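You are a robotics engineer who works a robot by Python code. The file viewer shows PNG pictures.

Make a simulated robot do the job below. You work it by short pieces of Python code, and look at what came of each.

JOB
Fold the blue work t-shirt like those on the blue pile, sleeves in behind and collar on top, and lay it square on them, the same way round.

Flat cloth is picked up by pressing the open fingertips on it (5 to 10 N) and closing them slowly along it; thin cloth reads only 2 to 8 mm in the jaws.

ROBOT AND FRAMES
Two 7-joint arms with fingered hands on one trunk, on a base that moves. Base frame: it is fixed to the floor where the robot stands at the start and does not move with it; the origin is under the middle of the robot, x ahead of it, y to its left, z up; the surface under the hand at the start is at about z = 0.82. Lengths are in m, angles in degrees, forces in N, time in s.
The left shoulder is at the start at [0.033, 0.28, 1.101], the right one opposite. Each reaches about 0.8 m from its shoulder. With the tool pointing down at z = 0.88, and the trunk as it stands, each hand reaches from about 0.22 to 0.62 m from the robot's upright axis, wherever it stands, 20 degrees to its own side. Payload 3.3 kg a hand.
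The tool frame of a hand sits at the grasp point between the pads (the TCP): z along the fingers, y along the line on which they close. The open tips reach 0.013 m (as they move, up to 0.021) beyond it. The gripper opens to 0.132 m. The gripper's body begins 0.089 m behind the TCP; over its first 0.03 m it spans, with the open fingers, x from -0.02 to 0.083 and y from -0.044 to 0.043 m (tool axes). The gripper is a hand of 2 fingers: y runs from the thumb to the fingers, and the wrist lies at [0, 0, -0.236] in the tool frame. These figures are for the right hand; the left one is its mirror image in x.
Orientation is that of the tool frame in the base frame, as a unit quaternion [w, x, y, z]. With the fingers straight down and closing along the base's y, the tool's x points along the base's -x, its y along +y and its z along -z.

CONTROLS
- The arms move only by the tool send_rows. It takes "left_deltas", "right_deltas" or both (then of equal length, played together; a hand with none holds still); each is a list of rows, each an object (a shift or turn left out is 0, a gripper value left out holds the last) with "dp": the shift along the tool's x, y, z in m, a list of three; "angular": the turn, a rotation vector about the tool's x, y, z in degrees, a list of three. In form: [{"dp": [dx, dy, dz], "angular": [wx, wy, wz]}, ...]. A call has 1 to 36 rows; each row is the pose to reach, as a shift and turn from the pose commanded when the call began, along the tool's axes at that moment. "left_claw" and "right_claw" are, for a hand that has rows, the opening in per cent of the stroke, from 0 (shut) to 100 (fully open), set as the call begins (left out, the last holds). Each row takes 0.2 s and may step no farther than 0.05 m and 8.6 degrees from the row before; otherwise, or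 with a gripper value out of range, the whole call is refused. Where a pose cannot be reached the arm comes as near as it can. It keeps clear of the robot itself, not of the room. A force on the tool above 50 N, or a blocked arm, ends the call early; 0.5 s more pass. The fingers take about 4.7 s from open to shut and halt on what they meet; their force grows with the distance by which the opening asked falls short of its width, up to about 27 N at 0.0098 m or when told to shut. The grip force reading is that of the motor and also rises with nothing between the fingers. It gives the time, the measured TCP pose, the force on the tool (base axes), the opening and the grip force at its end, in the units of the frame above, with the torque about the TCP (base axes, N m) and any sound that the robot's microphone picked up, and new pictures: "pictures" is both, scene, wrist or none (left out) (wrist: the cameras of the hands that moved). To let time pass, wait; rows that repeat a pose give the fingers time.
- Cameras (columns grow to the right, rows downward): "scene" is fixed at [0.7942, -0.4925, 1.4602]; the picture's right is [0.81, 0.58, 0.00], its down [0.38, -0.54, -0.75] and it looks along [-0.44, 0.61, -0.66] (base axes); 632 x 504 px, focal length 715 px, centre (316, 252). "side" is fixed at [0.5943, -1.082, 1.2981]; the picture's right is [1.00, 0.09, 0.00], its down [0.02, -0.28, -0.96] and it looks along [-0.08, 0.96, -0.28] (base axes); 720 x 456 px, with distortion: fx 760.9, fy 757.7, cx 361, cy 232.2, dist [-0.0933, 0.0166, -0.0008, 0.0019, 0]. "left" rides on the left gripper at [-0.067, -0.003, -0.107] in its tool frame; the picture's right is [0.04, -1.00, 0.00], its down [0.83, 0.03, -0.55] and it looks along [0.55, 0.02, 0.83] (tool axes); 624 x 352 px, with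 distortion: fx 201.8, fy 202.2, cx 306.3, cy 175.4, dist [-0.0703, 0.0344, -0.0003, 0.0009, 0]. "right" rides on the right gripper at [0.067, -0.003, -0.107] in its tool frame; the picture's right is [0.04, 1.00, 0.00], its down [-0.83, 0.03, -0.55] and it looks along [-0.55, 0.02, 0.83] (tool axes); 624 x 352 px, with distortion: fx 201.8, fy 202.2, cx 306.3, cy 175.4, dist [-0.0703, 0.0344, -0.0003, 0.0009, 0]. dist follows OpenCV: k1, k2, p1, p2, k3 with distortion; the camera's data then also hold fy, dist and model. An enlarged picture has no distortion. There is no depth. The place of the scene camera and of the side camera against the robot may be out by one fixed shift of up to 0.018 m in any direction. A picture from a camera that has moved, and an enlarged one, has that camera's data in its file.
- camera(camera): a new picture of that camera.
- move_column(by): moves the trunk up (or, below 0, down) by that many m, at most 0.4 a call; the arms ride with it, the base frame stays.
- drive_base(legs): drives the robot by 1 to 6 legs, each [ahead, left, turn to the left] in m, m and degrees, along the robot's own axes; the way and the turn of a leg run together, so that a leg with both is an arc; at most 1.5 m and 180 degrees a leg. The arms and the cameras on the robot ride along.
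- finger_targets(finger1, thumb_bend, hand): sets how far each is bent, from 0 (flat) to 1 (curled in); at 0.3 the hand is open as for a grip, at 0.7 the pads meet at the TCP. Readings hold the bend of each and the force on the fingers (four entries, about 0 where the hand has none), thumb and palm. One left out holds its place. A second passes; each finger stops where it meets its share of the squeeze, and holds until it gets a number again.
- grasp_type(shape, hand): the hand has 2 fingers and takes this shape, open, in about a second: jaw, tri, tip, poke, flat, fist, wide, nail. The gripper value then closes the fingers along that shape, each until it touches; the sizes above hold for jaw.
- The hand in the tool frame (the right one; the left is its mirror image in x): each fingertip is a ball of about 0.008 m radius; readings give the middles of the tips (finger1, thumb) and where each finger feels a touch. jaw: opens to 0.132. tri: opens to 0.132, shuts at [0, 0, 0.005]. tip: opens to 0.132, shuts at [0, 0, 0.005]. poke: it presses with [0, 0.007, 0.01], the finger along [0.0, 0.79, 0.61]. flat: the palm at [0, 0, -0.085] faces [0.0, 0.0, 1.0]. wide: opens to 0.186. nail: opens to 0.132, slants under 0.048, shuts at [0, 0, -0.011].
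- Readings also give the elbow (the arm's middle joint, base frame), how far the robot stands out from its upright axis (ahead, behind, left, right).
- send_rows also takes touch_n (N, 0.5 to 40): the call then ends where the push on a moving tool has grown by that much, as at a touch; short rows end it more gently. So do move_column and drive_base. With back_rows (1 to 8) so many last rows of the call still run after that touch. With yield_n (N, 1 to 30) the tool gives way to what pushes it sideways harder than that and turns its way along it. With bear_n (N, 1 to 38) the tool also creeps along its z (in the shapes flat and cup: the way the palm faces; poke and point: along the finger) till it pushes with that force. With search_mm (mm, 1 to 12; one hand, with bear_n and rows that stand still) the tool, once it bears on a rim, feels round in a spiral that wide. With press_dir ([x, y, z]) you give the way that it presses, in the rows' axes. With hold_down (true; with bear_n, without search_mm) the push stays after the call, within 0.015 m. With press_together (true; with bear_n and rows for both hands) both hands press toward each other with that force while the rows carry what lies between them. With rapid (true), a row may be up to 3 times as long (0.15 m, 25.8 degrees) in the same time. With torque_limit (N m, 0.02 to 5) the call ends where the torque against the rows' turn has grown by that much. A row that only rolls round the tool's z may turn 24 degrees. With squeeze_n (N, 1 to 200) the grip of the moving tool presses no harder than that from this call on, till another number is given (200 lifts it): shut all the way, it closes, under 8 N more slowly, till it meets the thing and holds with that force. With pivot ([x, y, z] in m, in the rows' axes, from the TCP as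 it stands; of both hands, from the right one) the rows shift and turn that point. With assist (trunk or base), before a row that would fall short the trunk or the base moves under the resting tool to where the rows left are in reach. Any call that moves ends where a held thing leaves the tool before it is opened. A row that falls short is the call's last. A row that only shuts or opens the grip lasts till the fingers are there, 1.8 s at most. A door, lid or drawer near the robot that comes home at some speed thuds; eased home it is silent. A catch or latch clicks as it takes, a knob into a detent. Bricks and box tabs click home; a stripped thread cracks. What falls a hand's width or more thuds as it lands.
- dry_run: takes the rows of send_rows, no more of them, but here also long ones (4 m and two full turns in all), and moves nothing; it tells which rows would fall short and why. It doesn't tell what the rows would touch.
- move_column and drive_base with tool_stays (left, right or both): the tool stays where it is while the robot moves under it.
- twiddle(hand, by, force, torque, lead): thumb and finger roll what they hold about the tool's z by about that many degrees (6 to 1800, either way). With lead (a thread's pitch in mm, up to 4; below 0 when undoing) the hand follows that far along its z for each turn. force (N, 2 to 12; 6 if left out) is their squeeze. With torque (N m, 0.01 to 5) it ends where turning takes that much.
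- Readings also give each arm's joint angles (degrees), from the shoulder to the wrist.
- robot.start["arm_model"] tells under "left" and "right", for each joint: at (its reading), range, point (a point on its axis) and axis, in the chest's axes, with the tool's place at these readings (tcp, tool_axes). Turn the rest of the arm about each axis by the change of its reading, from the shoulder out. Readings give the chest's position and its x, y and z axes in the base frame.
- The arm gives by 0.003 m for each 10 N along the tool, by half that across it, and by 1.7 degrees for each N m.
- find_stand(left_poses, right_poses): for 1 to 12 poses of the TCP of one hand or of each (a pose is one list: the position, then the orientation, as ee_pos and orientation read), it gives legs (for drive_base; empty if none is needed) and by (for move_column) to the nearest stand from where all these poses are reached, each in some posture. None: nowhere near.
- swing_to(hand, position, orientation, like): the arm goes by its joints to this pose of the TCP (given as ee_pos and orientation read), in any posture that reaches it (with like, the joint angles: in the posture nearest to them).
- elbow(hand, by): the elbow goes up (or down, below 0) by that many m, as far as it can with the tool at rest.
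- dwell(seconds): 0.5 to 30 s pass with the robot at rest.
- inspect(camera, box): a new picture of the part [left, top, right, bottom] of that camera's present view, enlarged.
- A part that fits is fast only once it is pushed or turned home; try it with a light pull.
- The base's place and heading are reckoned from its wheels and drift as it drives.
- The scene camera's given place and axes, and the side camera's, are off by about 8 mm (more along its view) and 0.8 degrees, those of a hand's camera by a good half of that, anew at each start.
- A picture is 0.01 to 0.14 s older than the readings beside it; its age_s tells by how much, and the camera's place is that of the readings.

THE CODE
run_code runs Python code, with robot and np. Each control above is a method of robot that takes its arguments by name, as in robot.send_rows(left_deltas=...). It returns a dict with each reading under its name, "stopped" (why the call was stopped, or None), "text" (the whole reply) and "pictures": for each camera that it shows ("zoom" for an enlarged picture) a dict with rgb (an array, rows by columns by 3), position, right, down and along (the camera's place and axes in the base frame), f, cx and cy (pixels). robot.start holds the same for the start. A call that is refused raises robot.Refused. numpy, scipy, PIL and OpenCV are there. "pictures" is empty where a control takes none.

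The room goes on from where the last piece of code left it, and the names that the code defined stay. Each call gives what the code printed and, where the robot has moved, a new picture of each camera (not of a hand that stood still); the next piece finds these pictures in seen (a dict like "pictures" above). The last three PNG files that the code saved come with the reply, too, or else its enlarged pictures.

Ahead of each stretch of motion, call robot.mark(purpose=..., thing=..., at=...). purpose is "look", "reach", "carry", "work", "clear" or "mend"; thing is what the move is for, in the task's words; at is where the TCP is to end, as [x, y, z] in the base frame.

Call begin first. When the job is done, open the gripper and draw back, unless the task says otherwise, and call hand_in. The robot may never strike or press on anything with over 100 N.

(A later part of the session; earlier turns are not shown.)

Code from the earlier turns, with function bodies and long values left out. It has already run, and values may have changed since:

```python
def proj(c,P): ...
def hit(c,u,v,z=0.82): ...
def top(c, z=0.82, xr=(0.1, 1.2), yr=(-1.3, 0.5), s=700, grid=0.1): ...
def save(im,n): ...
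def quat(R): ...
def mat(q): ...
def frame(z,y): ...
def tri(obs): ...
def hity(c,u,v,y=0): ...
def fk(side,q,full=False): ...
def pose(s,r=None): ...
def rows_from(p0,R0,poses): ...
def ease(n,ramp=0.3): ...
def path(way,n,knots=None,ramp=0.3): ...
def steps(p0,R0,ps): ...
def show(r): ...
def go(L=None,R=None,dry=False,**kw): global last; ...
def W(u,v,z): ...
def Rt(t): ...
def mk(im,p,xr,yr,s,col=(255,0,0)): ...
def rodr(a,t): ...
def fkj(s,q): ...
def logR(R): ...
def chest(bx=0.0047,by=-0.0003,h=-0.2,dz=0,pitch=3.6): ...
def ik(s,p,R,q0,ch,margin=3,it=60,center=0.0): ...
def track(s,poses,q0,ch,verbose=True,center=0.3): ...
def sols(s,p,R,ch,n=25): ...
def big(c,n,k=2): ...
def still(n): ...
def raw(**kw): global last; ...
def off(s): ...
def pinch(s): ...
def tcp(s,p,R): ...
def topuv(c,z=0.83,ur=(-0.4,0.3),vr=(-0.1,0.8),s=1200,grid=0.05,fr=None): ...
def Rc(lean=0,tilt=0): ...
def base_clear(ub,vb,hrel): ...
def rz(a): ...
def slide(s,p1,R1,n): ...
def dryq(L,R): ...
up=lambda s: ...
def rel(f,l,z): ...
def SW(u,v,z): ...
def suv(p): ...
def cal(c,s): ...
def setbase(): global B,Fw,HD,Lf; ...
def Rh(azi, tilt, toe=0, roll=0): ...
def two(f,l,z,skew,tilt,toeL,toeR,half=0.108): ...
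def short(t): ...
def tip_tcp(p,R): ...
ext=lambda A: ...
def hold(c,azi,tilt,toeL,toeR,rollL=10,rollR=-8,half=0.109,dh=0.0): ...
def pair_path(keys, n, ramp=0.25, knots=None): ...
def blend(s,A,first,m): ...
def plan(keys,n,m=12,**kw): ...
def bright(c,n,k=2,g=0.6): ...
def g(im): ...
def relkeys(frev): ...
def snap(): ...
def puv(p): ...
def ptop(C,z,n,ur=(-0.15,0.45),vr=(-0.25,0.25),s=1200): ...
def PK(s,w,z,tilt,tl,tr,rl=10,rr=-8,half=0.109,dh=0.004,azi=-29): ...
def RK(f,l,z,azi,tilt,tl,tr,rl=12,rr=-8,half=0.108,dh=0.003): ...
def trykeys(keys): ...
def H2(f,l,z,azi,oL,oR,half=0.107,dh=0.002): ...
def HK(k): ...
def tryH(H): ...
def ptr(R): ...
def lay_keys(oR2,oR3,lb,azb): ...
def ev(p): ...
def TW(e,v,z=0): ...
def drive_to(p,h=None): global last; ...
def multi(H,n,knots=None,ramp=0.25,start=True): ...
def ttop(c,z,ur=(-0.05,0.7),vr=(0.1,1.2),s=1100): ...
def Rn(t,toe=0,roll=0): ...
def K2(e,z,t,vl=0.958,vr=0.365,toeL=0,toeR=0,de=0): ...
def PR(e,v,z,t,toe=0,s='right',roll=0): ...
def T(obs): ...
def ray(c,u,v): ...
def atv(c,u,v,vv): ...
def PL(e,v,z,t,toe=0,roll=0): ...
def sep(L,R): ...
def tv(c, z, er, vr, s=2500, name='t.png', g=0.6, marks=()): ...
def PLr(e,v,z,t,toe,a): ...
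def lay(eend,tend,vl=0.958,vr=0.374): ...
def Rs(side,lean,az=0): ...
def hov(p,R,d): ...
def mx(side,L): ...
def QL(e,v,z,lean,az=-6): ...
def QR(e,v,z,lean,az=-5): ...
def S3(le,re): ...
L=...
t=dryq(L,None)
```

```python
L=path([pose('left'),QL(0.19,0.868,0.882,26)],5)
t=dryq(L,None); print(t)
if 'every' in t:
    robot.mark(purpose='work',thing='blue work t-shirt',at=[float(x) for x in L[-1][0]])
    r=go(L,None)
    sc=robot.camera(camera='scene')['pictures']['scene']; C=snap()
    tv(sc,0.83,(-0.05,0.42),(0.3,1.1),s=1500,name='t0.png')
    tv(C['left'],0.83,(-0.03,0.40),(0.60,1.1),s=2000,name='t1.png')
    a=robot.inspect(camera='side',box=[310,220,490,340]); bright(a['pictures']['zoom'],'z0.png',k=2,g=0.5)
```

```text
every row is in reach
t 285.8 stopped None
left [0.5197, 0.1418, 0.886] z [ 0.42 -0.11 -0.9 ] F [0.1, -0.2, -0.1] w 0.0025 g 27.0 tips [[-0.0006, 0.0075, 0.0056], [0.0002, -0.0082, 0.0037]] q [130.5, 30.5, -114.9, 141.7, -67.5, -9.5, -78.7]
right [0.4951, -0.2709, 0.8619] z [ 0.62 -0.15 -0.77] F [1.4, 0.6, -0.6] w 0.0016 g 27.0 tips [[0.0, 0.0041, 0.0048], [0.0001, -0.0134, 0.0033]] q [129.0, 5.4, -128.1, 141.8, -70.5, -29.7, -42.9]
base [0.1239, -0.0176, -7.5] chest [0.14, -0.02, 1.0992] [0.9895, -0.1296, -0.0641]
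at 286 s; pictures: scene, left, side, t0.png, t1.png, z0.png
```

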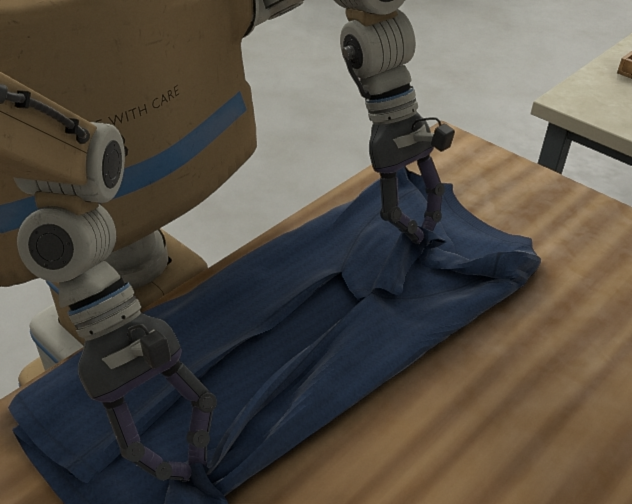

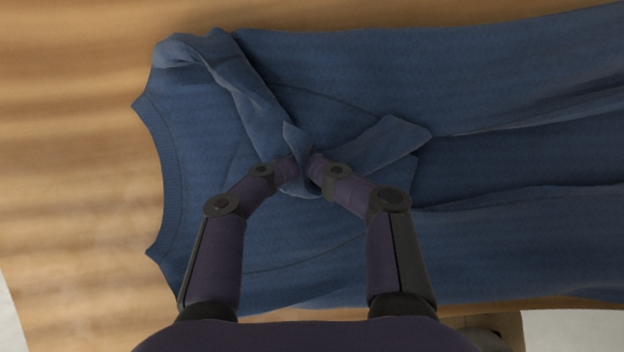

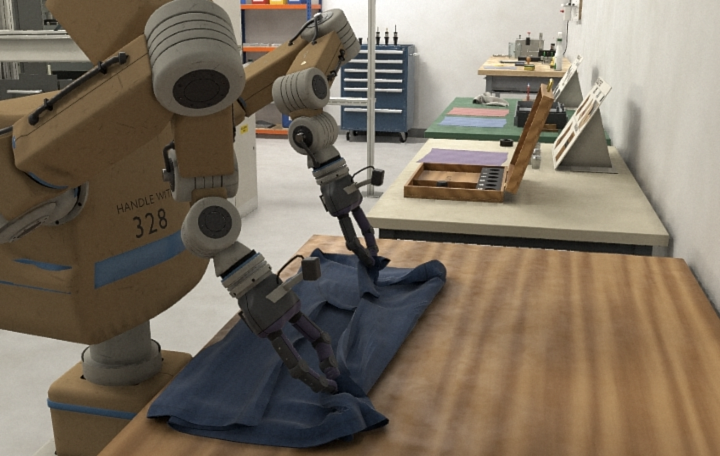

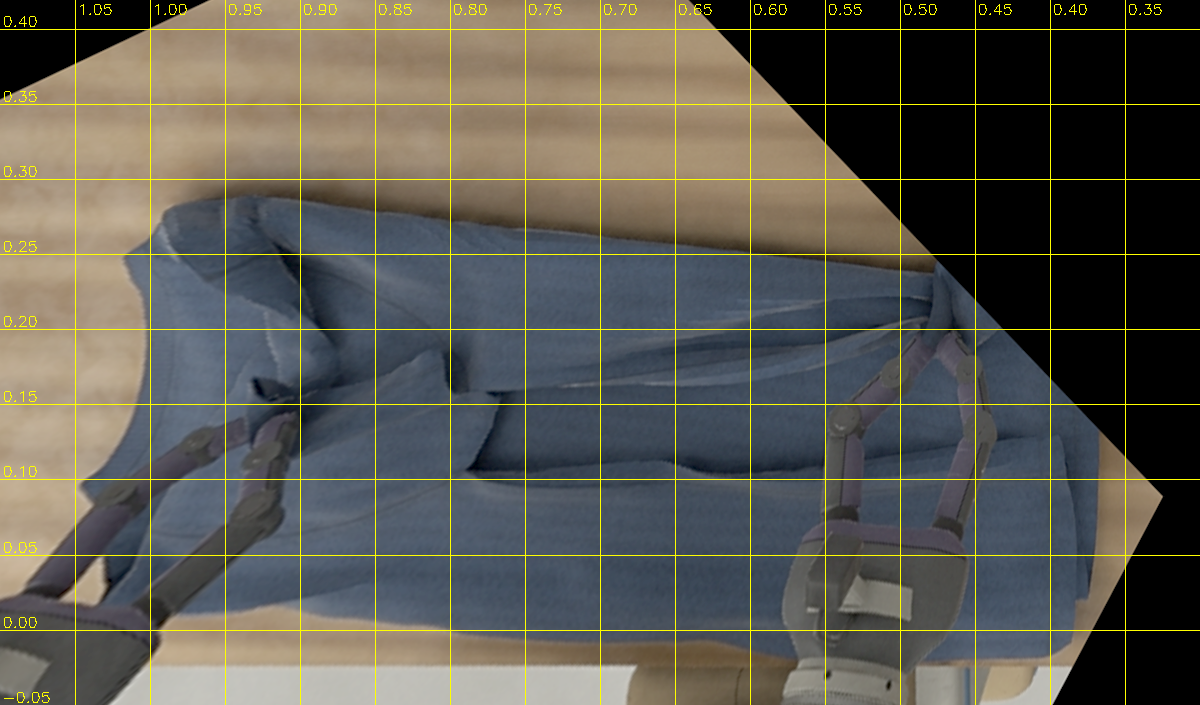

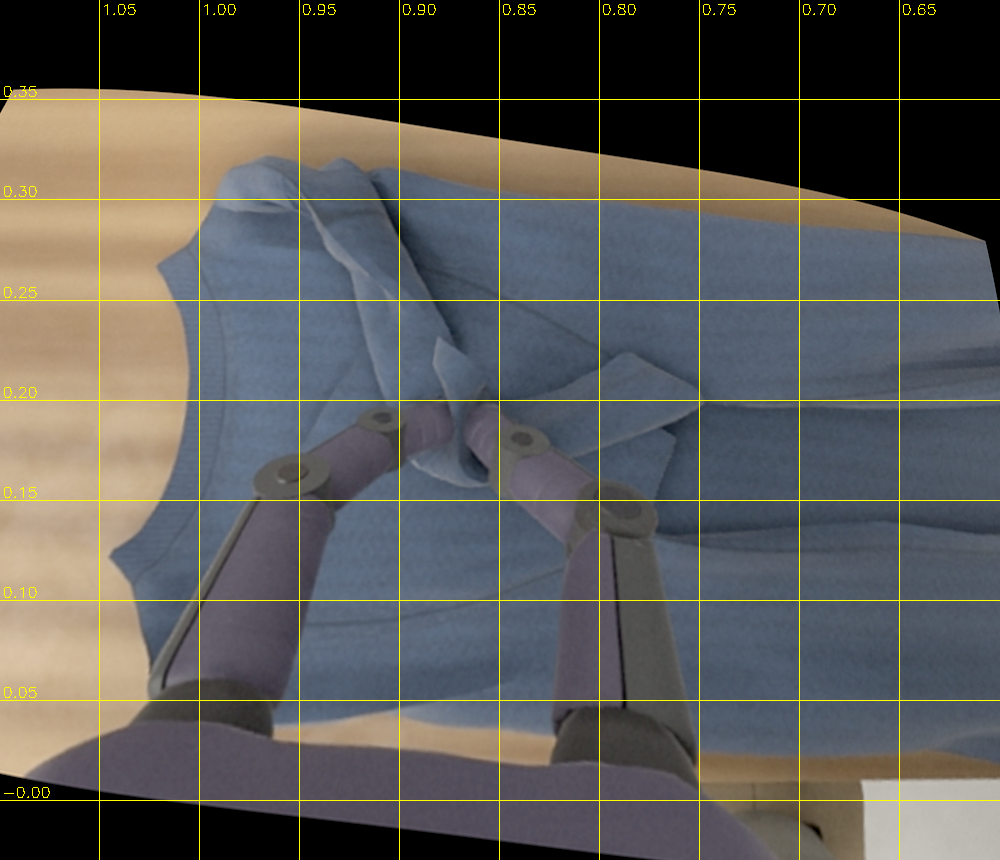

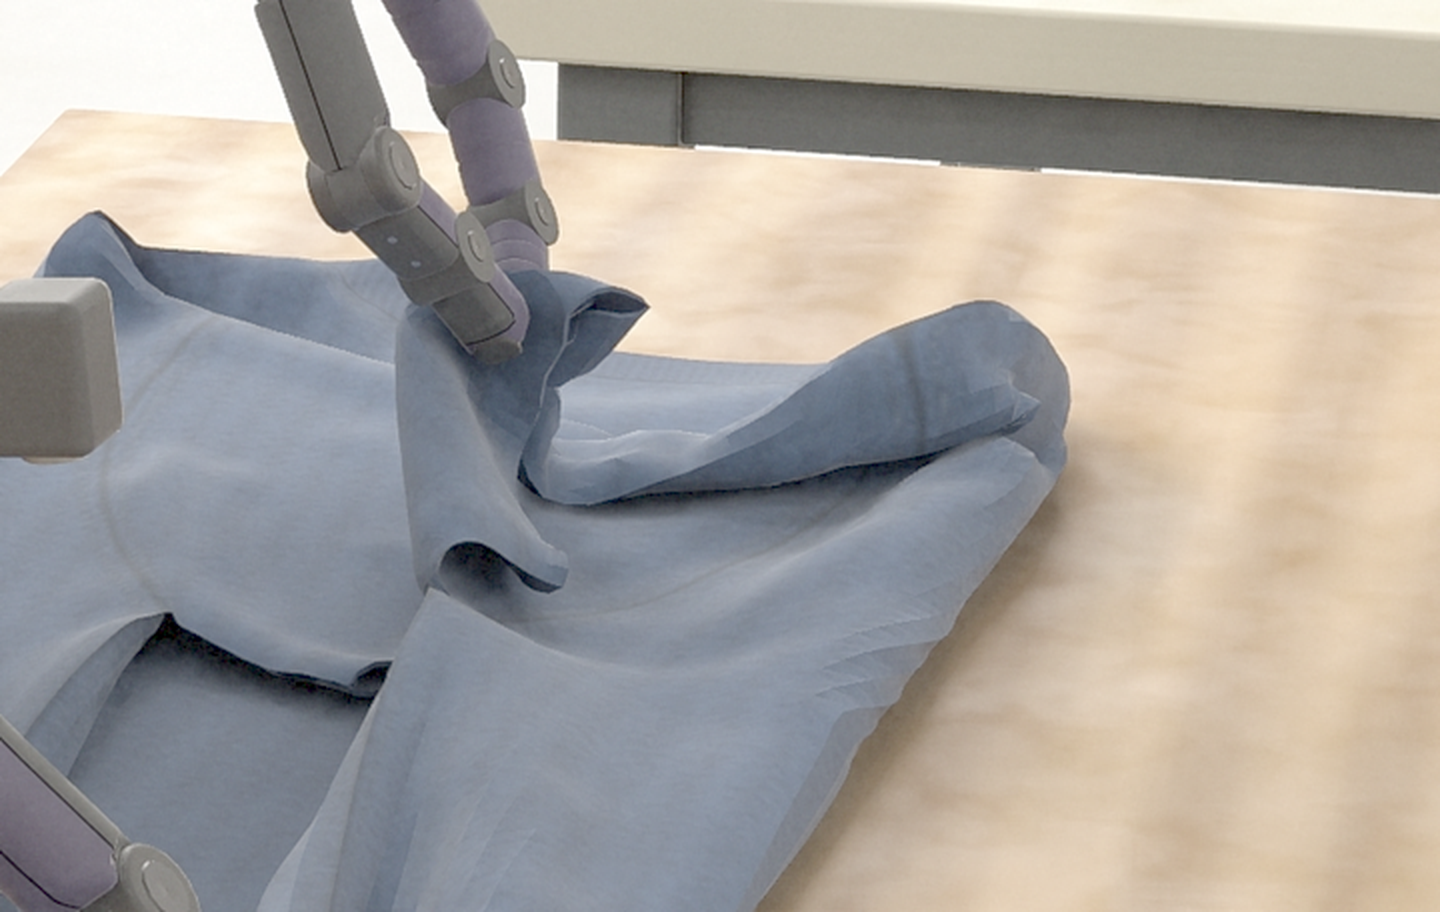

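```python
a1=QL(0.16,0.866,0.852,18); b1=QR(0.222,0.462,0.851,38)
L,R=multi([(a1,b1)],5)
print(dryq(L,R))
a2=QL(0.12,0.862,0.849,8); b2=QR(0.19,0.458,0.846,28)
a3=QL(0.075,0.858,0.849,-4); b3=QR(0.155,0.452,0.846,18)
a4=QL(0.075,0.87,0.93,-6); b4=QR(0.17,0.44,0.93,12)
L2=[a1]*2+path([a1,a2,a3],10)+path([a3,a4],6); R2=[b1]*2+path([b1,b2,b3],10)+path([b3,b4],6)
print(dryq(L+L2,R+R2))
```

```text
every row is in reach
every row is in reach
at 286 s; pictures: scene, side
```

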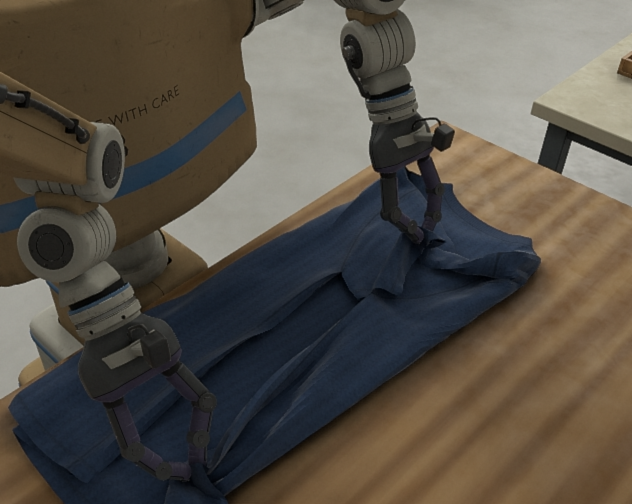

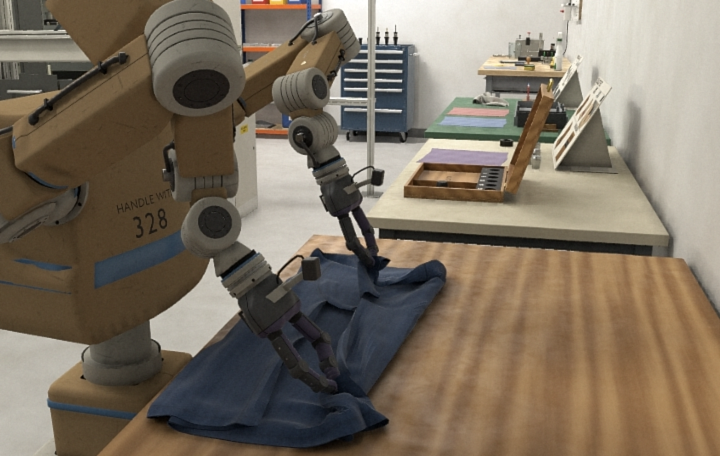

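```python
robot.mark(purpose='work',thing='blue work t-shirt',at=[float(x) for x in a2[0]])
r=go(L,R)
L2=[a1]*3+path([a1,a2],6); R2=[b1]*3+path([b1,b2],6)
r=go(L2,R2,left_claw=20,right_claw=20)
sc=robot.camera(camera='scene')['pictures']['scene']; C=snap()
tv(sc,0.83,(-0.05,0.42),(0.3,1.1),s=1500,name='t0.png')
a=robot.inspect(camera='side',box=[300,220,480,340]); bright(a['pictures']['zoom'],'z0.png',k=2,g=0.5)
a=robot.inspect(camera='side',box=[250,345,410,456]); bright(a['pictures']['zoom'],'z1.png',k=2,g=0.5)
```

```text
t 287.4 stopped None
left [0.4892, 0.146, 0.856] z [ 0.3  -0.08 -0.95] F [0.6, -0.5, 0.2] w 0.0025 g 27.1 tips [[-0.0006, 0.0075, 0.0056], [0.0002, -0.0082, 0.0037]] q [126.7, 29.3, -115.5, 141.9, -66.6, -6.5, -78.2]
right [0.4911, -0.2675, 0.8542] z [ 0.61 -0.14 -0.78] F [1.5, 1.0, -0.6] w 0.0016 g 27.1 tips [[0.0, 0.0041, 0.0048], [0.0001, -0.0134, 0.0033]] q [127.8, 5.1, -128.1, 141.6, -70.2, -29.8, -42.8]
base [0.1239, -0.0176, -7.5] chest [0.14, -0.0198, 1.0992] [0.9895, -0.1296, -0.0642]
t 289.6 stopped None
left [0.4498, 0.1469, 0.8534] z [ 0.13 -0.03 -0.99] F [0.5, 0.2, -0.1] w 0.0251 g 0.0 tips [[0.0002, 0.0217, 0.0056], [0.0006, -0.0211, 0.0044]] q [127.9, 27.9, -115.0, 140.6, -64.0, 5.7, -77.5]
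right [0.4595, -0.2679, 0.85] z [ 0.46 -0.11 -0.88] F [1.0, 0.9, -0.5] w 0.0262 g 0.0 tips [[0.0, 0.021, 0.0049], [-0.0001, -0.0226, 0.0051]] q [129.5, 14.1, -124.1, 141.9, -65.1, -17.9, -53.5]
base [0.1239, -0.0176, -7.5] chest [0.1398, -0.0203, 1.0995] [0.9895, -0.1296, -0.0638]
at 290 s; pictures: scene, right, left, side, t0.png, z0.png, z1.png
```

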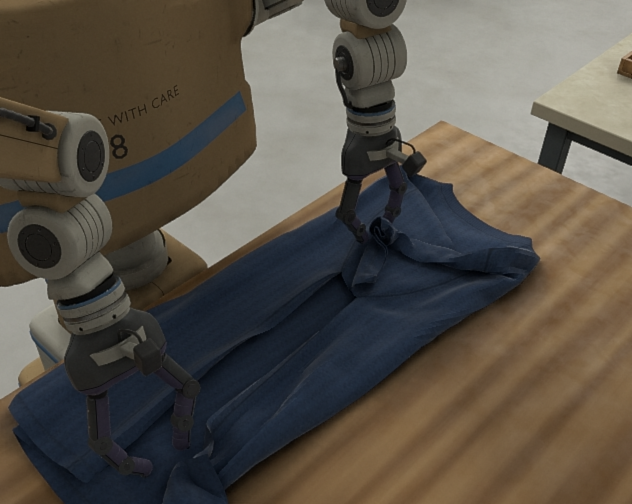

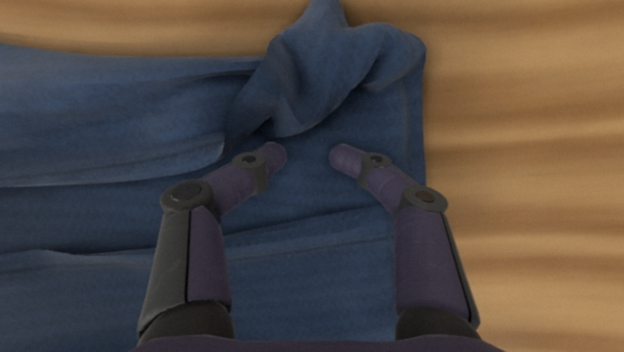

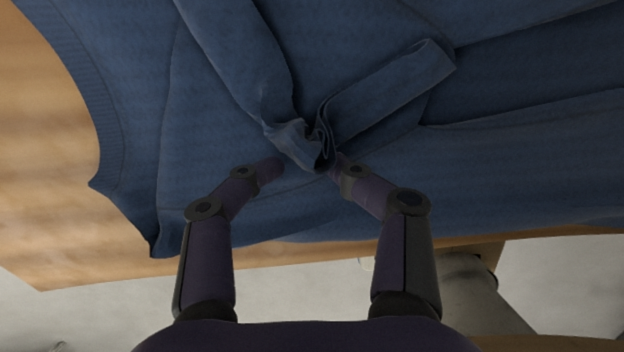

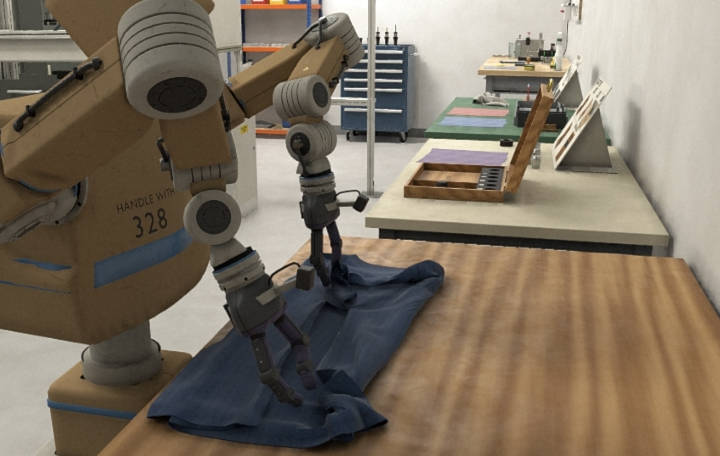

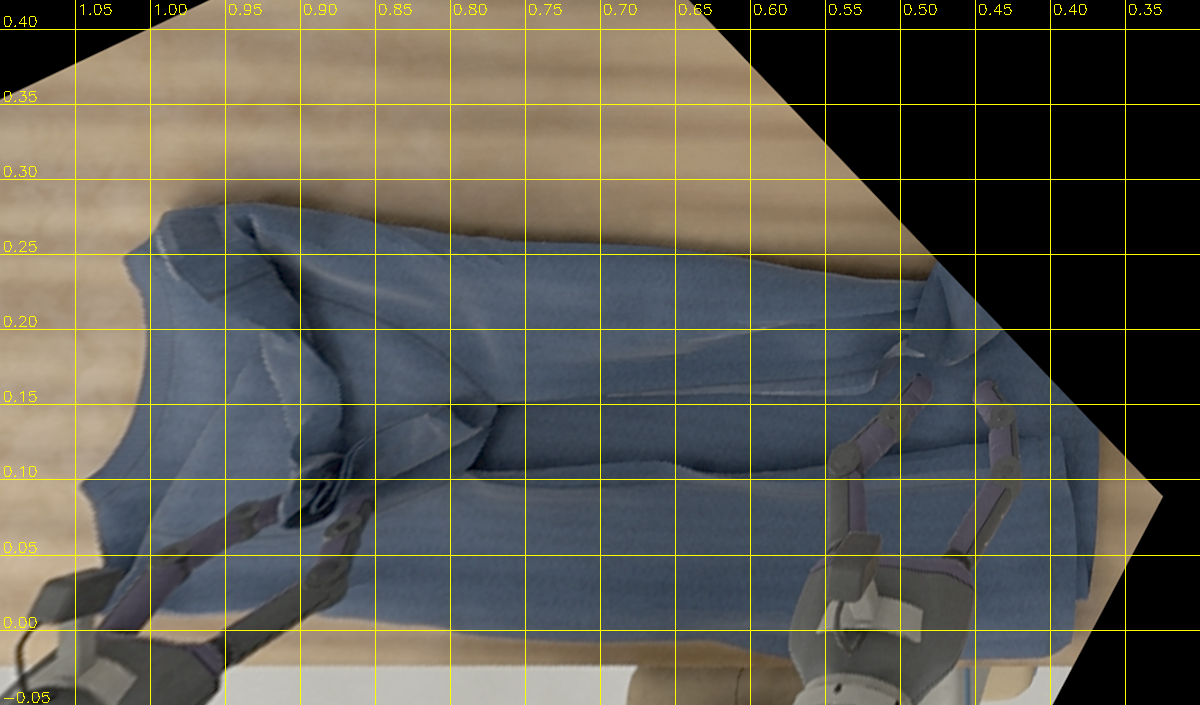

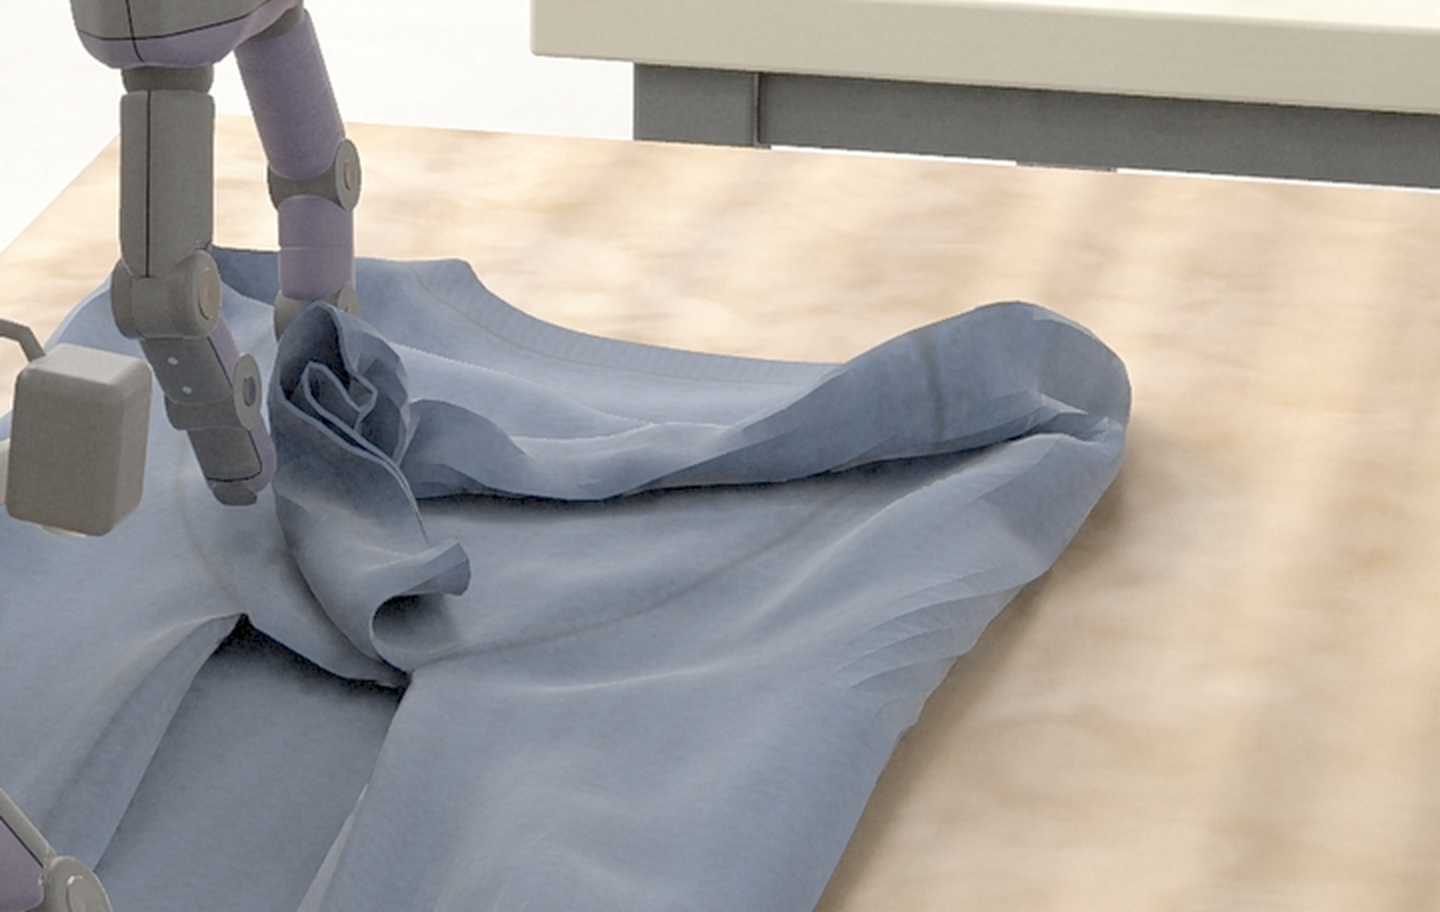

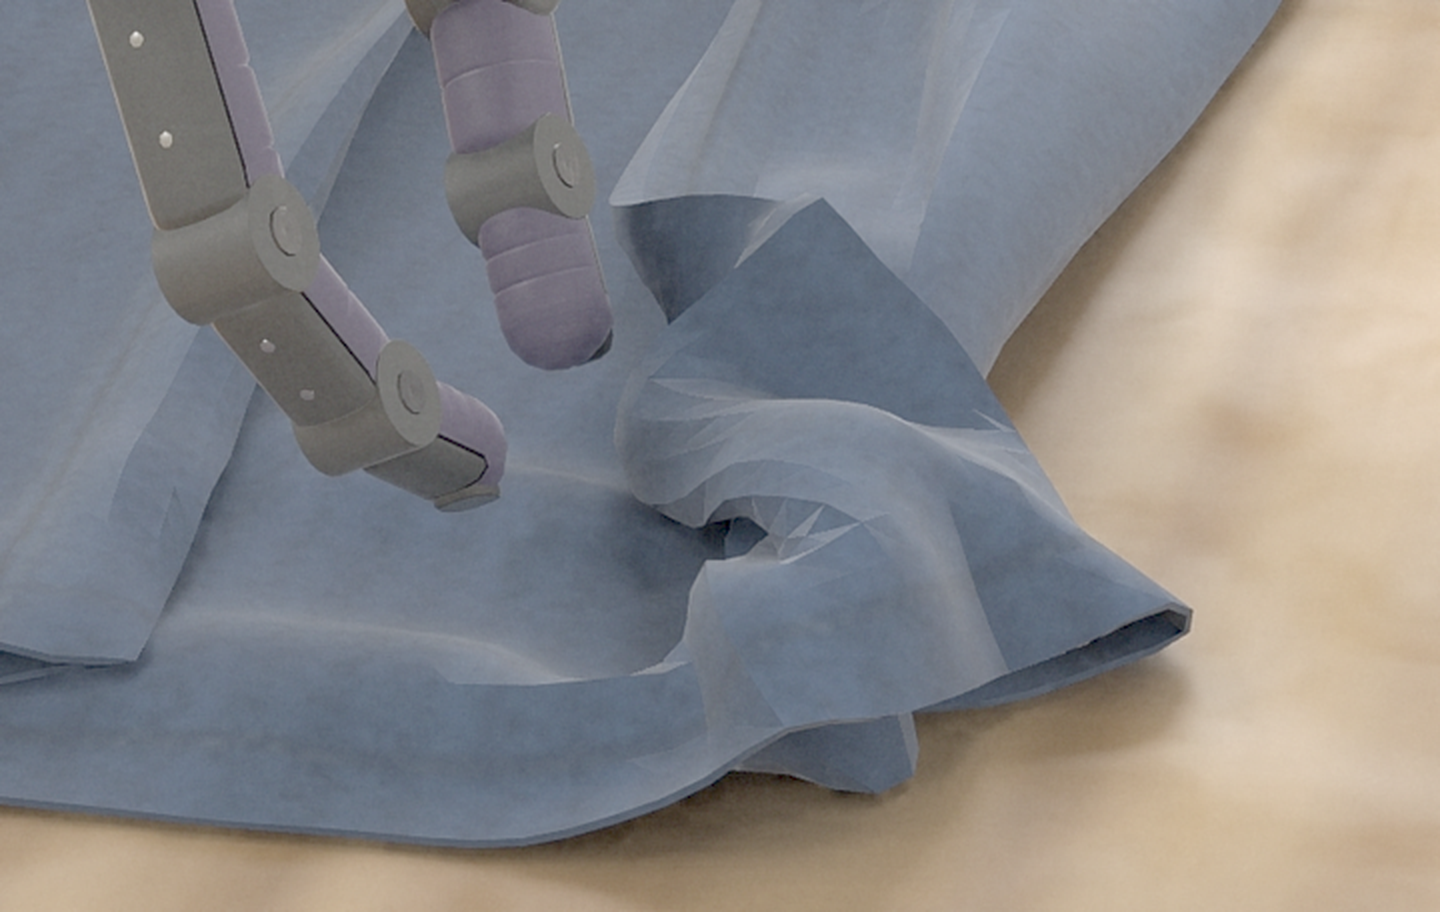

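```python
def TL(e,v,z,R): return tip_tcp(TW(e,v,z),R)
a0=pose('left'); b0=pose('right')
L=path([a0,TL(0.112,0.862,0.90,Rs('left',6,-6)),TL(0.15,0.858,0.93,Rs('left',14,-6)),TL(0.205,0.85,0.925,Rs('left',22,-6))],11)
R=path([b0,TL(0.19,0.455,0.895,Rs('right',24,-5)),TL(0.235,0.43,0.925,Rs('right',18,-5)),TL(0.285,0.41,0.92,Rs('right',12,-5))],11)
t=dryq(L,R); print(t)
if 'every' in t:
    robot.mark(purpose='reach',thing='blue work t-shirt',at=[float(x) for x in L[-1][0]])
    r=go(L,R)
    C0=C; C=snap()
    tv(C['left'],0.835,(0.0,0.36),(0.68,1.08),s=2800,name='t1.png'); tv(C['right'],0.835,(0.08,0.38),(0.3,0.62),s=3000,name='t2.png')
    a=robot.inspect(camera='scene',box=[330,170,560,330]); bright(a['pictures']['zoom'],'z0.png',k=2,g=0.5)
```

```text
every row is in reach
t 292.2 stopped None
left [0.5304, 0.1224, 0.9297] z [ 0.36 -0.09 -0.93] F [0.0, 0.1, 0.1] w 0.0251 g 0.1 tips [[0.0002, 0.0217, 0.0056], [0.0006, -0.0211, 0.0044]] q [136.4, 28.4, -111.6, 131.8, -67.1, 6.0, -84.7]
right [0.5495, -0.3247, 0.9243] z [ 0.2  -0.05 -0.98] F [0.0, 0.6, -0.1] w 0.0262 g 0.0 tips [[0.0, 0.021, 0.0049], [-0.0001, -0.0226, 0.0051]] q [135.0, 25.1, -126.7, 101.1, -63.6, 21.2, -102.6]
base [0.1239, -0.0176, -7.5] chest [0.1402, -0.0207, 1.0996] [0.9895, -0.1295, -0.0642]
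at 292 s; pictures: scene, right, left, side, t1.png, t2.png, z0.png
```

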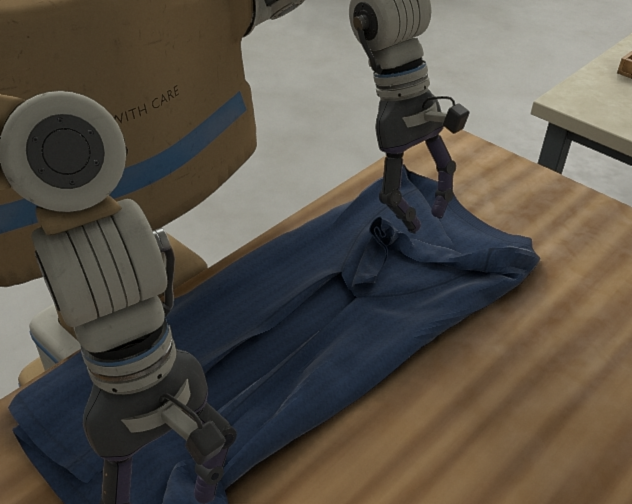

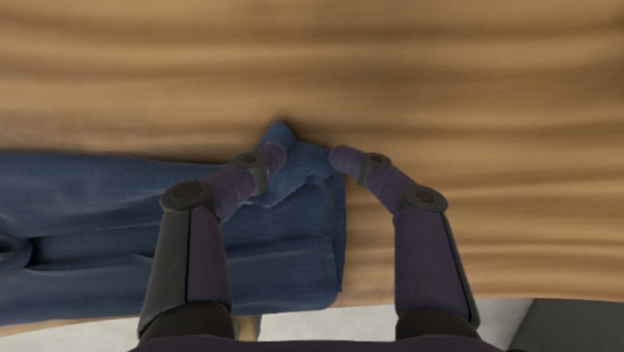

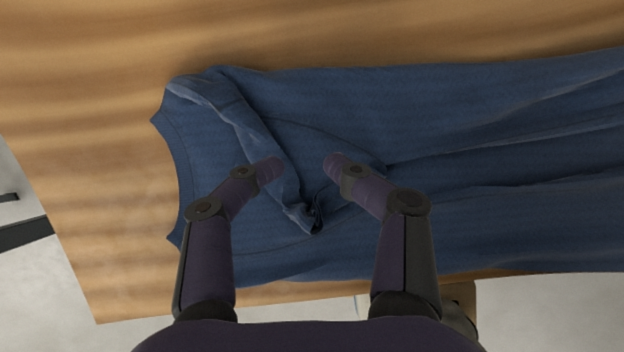

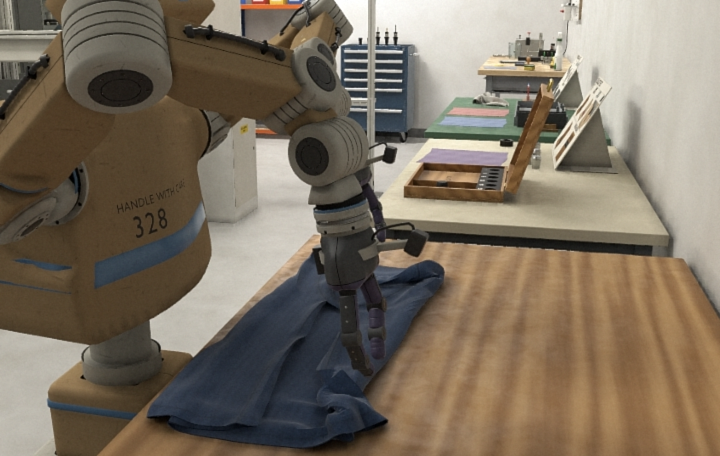

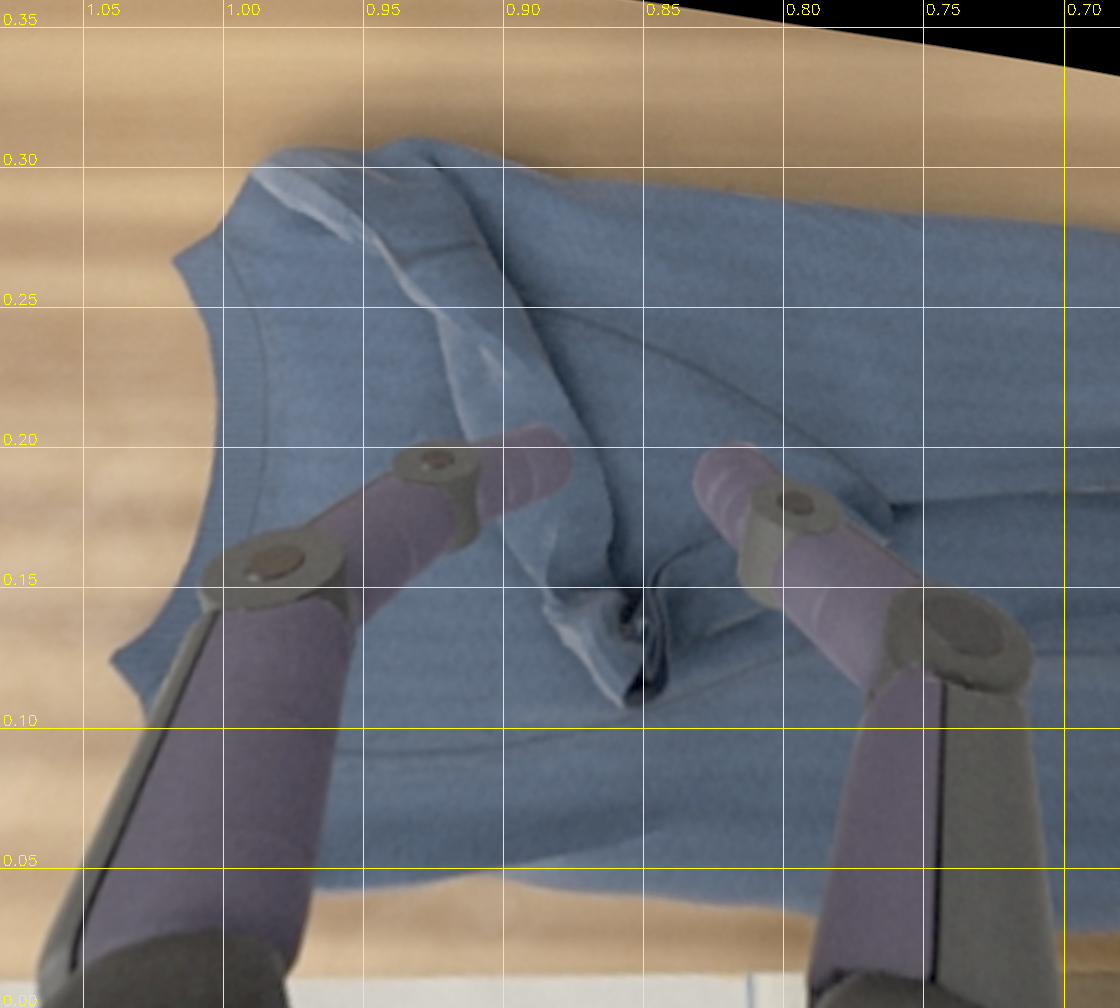

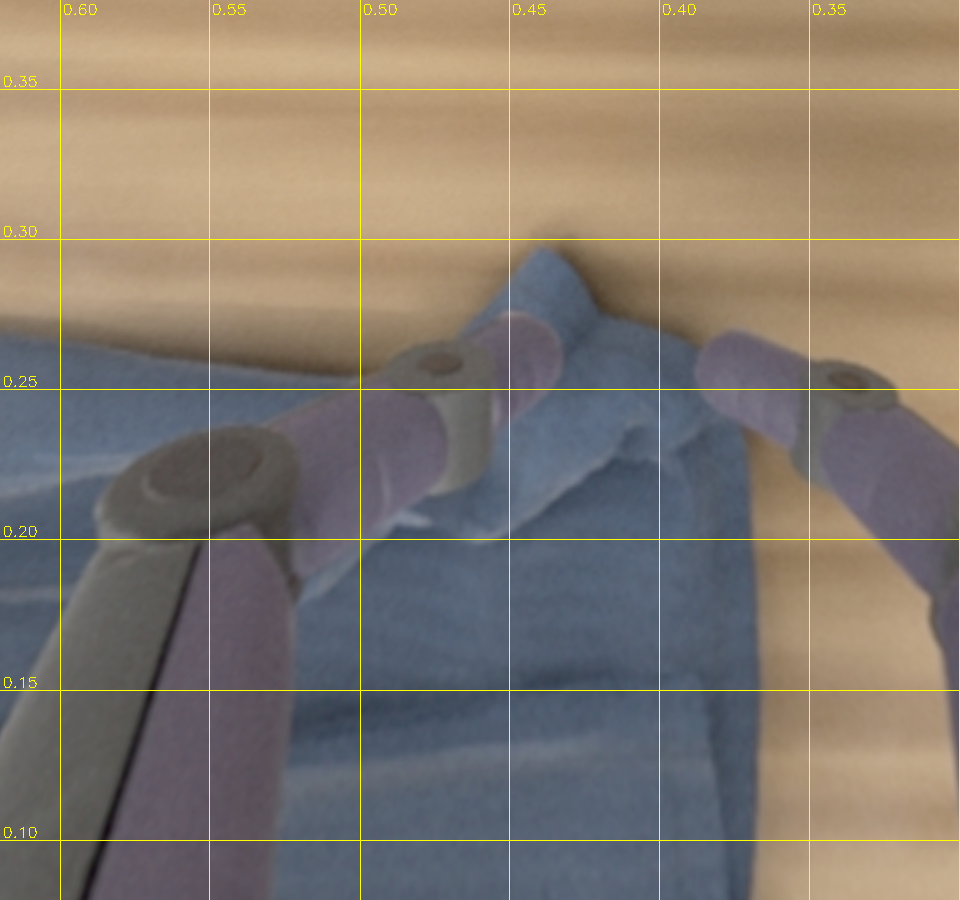

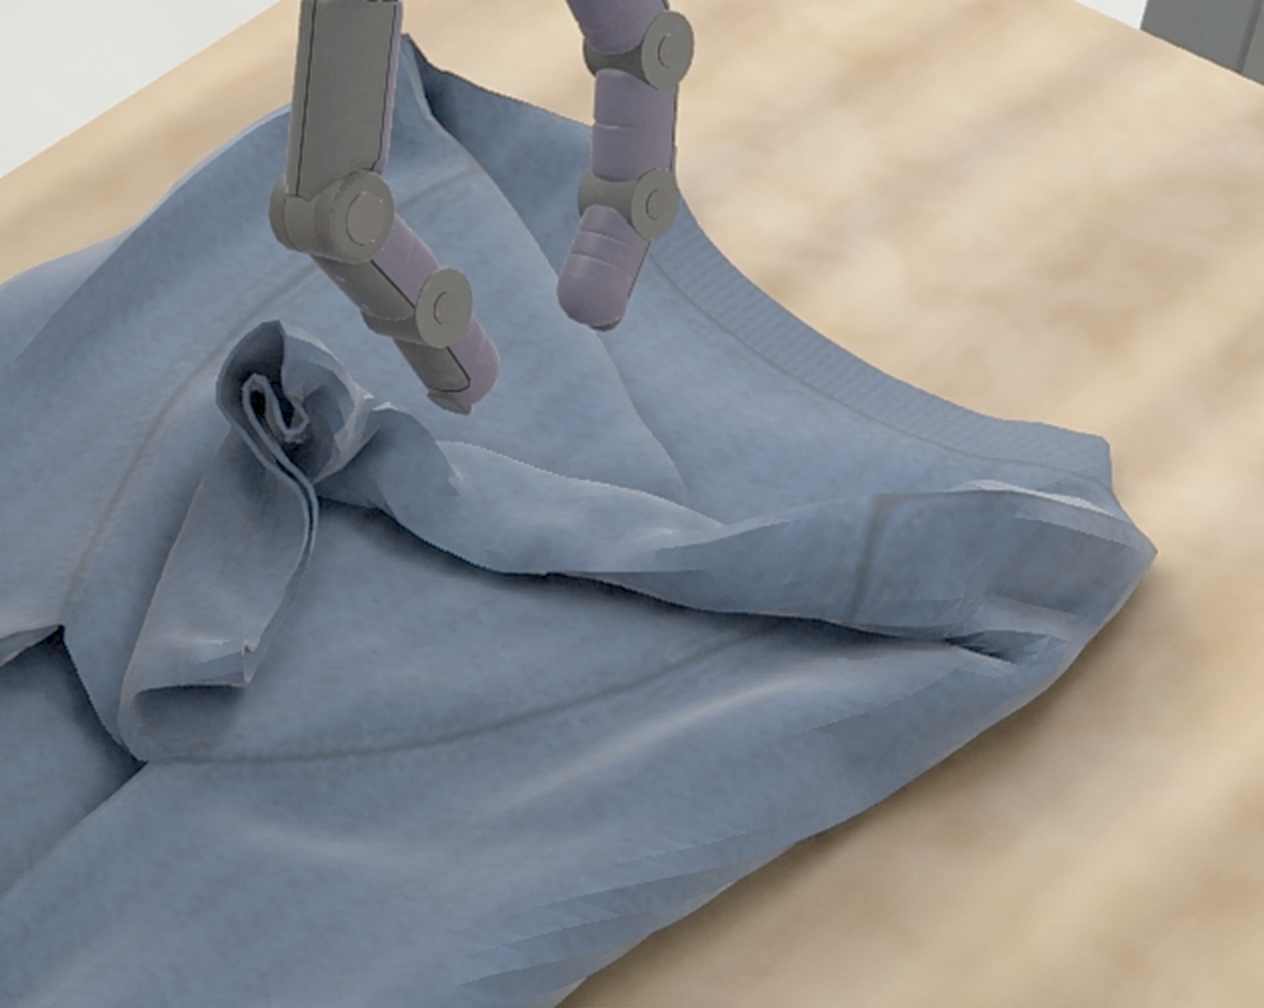

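```python
zs=a['pictures']['zoom']
b=robot.inspect(camera='left',box=[140,50,400,250]); zl=cal(b['pictures']['zoom'],'left'); bright(zl,'z1.png',k=2,g=0.5)
b=robot.inspect(camera='side',box=[300,360,400,456]); zd=b['pictures']['zoom']; bright(zd,'z2.png',k=2,g=0.5)
b=robot.inspect(camera='right',box=[200,100,360,240]); zr=cal(b['pictures']['zoom'],'right'); bright(zr,'z3.png',k=2,g=0.5)
```

```text
at 292 s; pictures: z1.png, z2.png, z3.png
```

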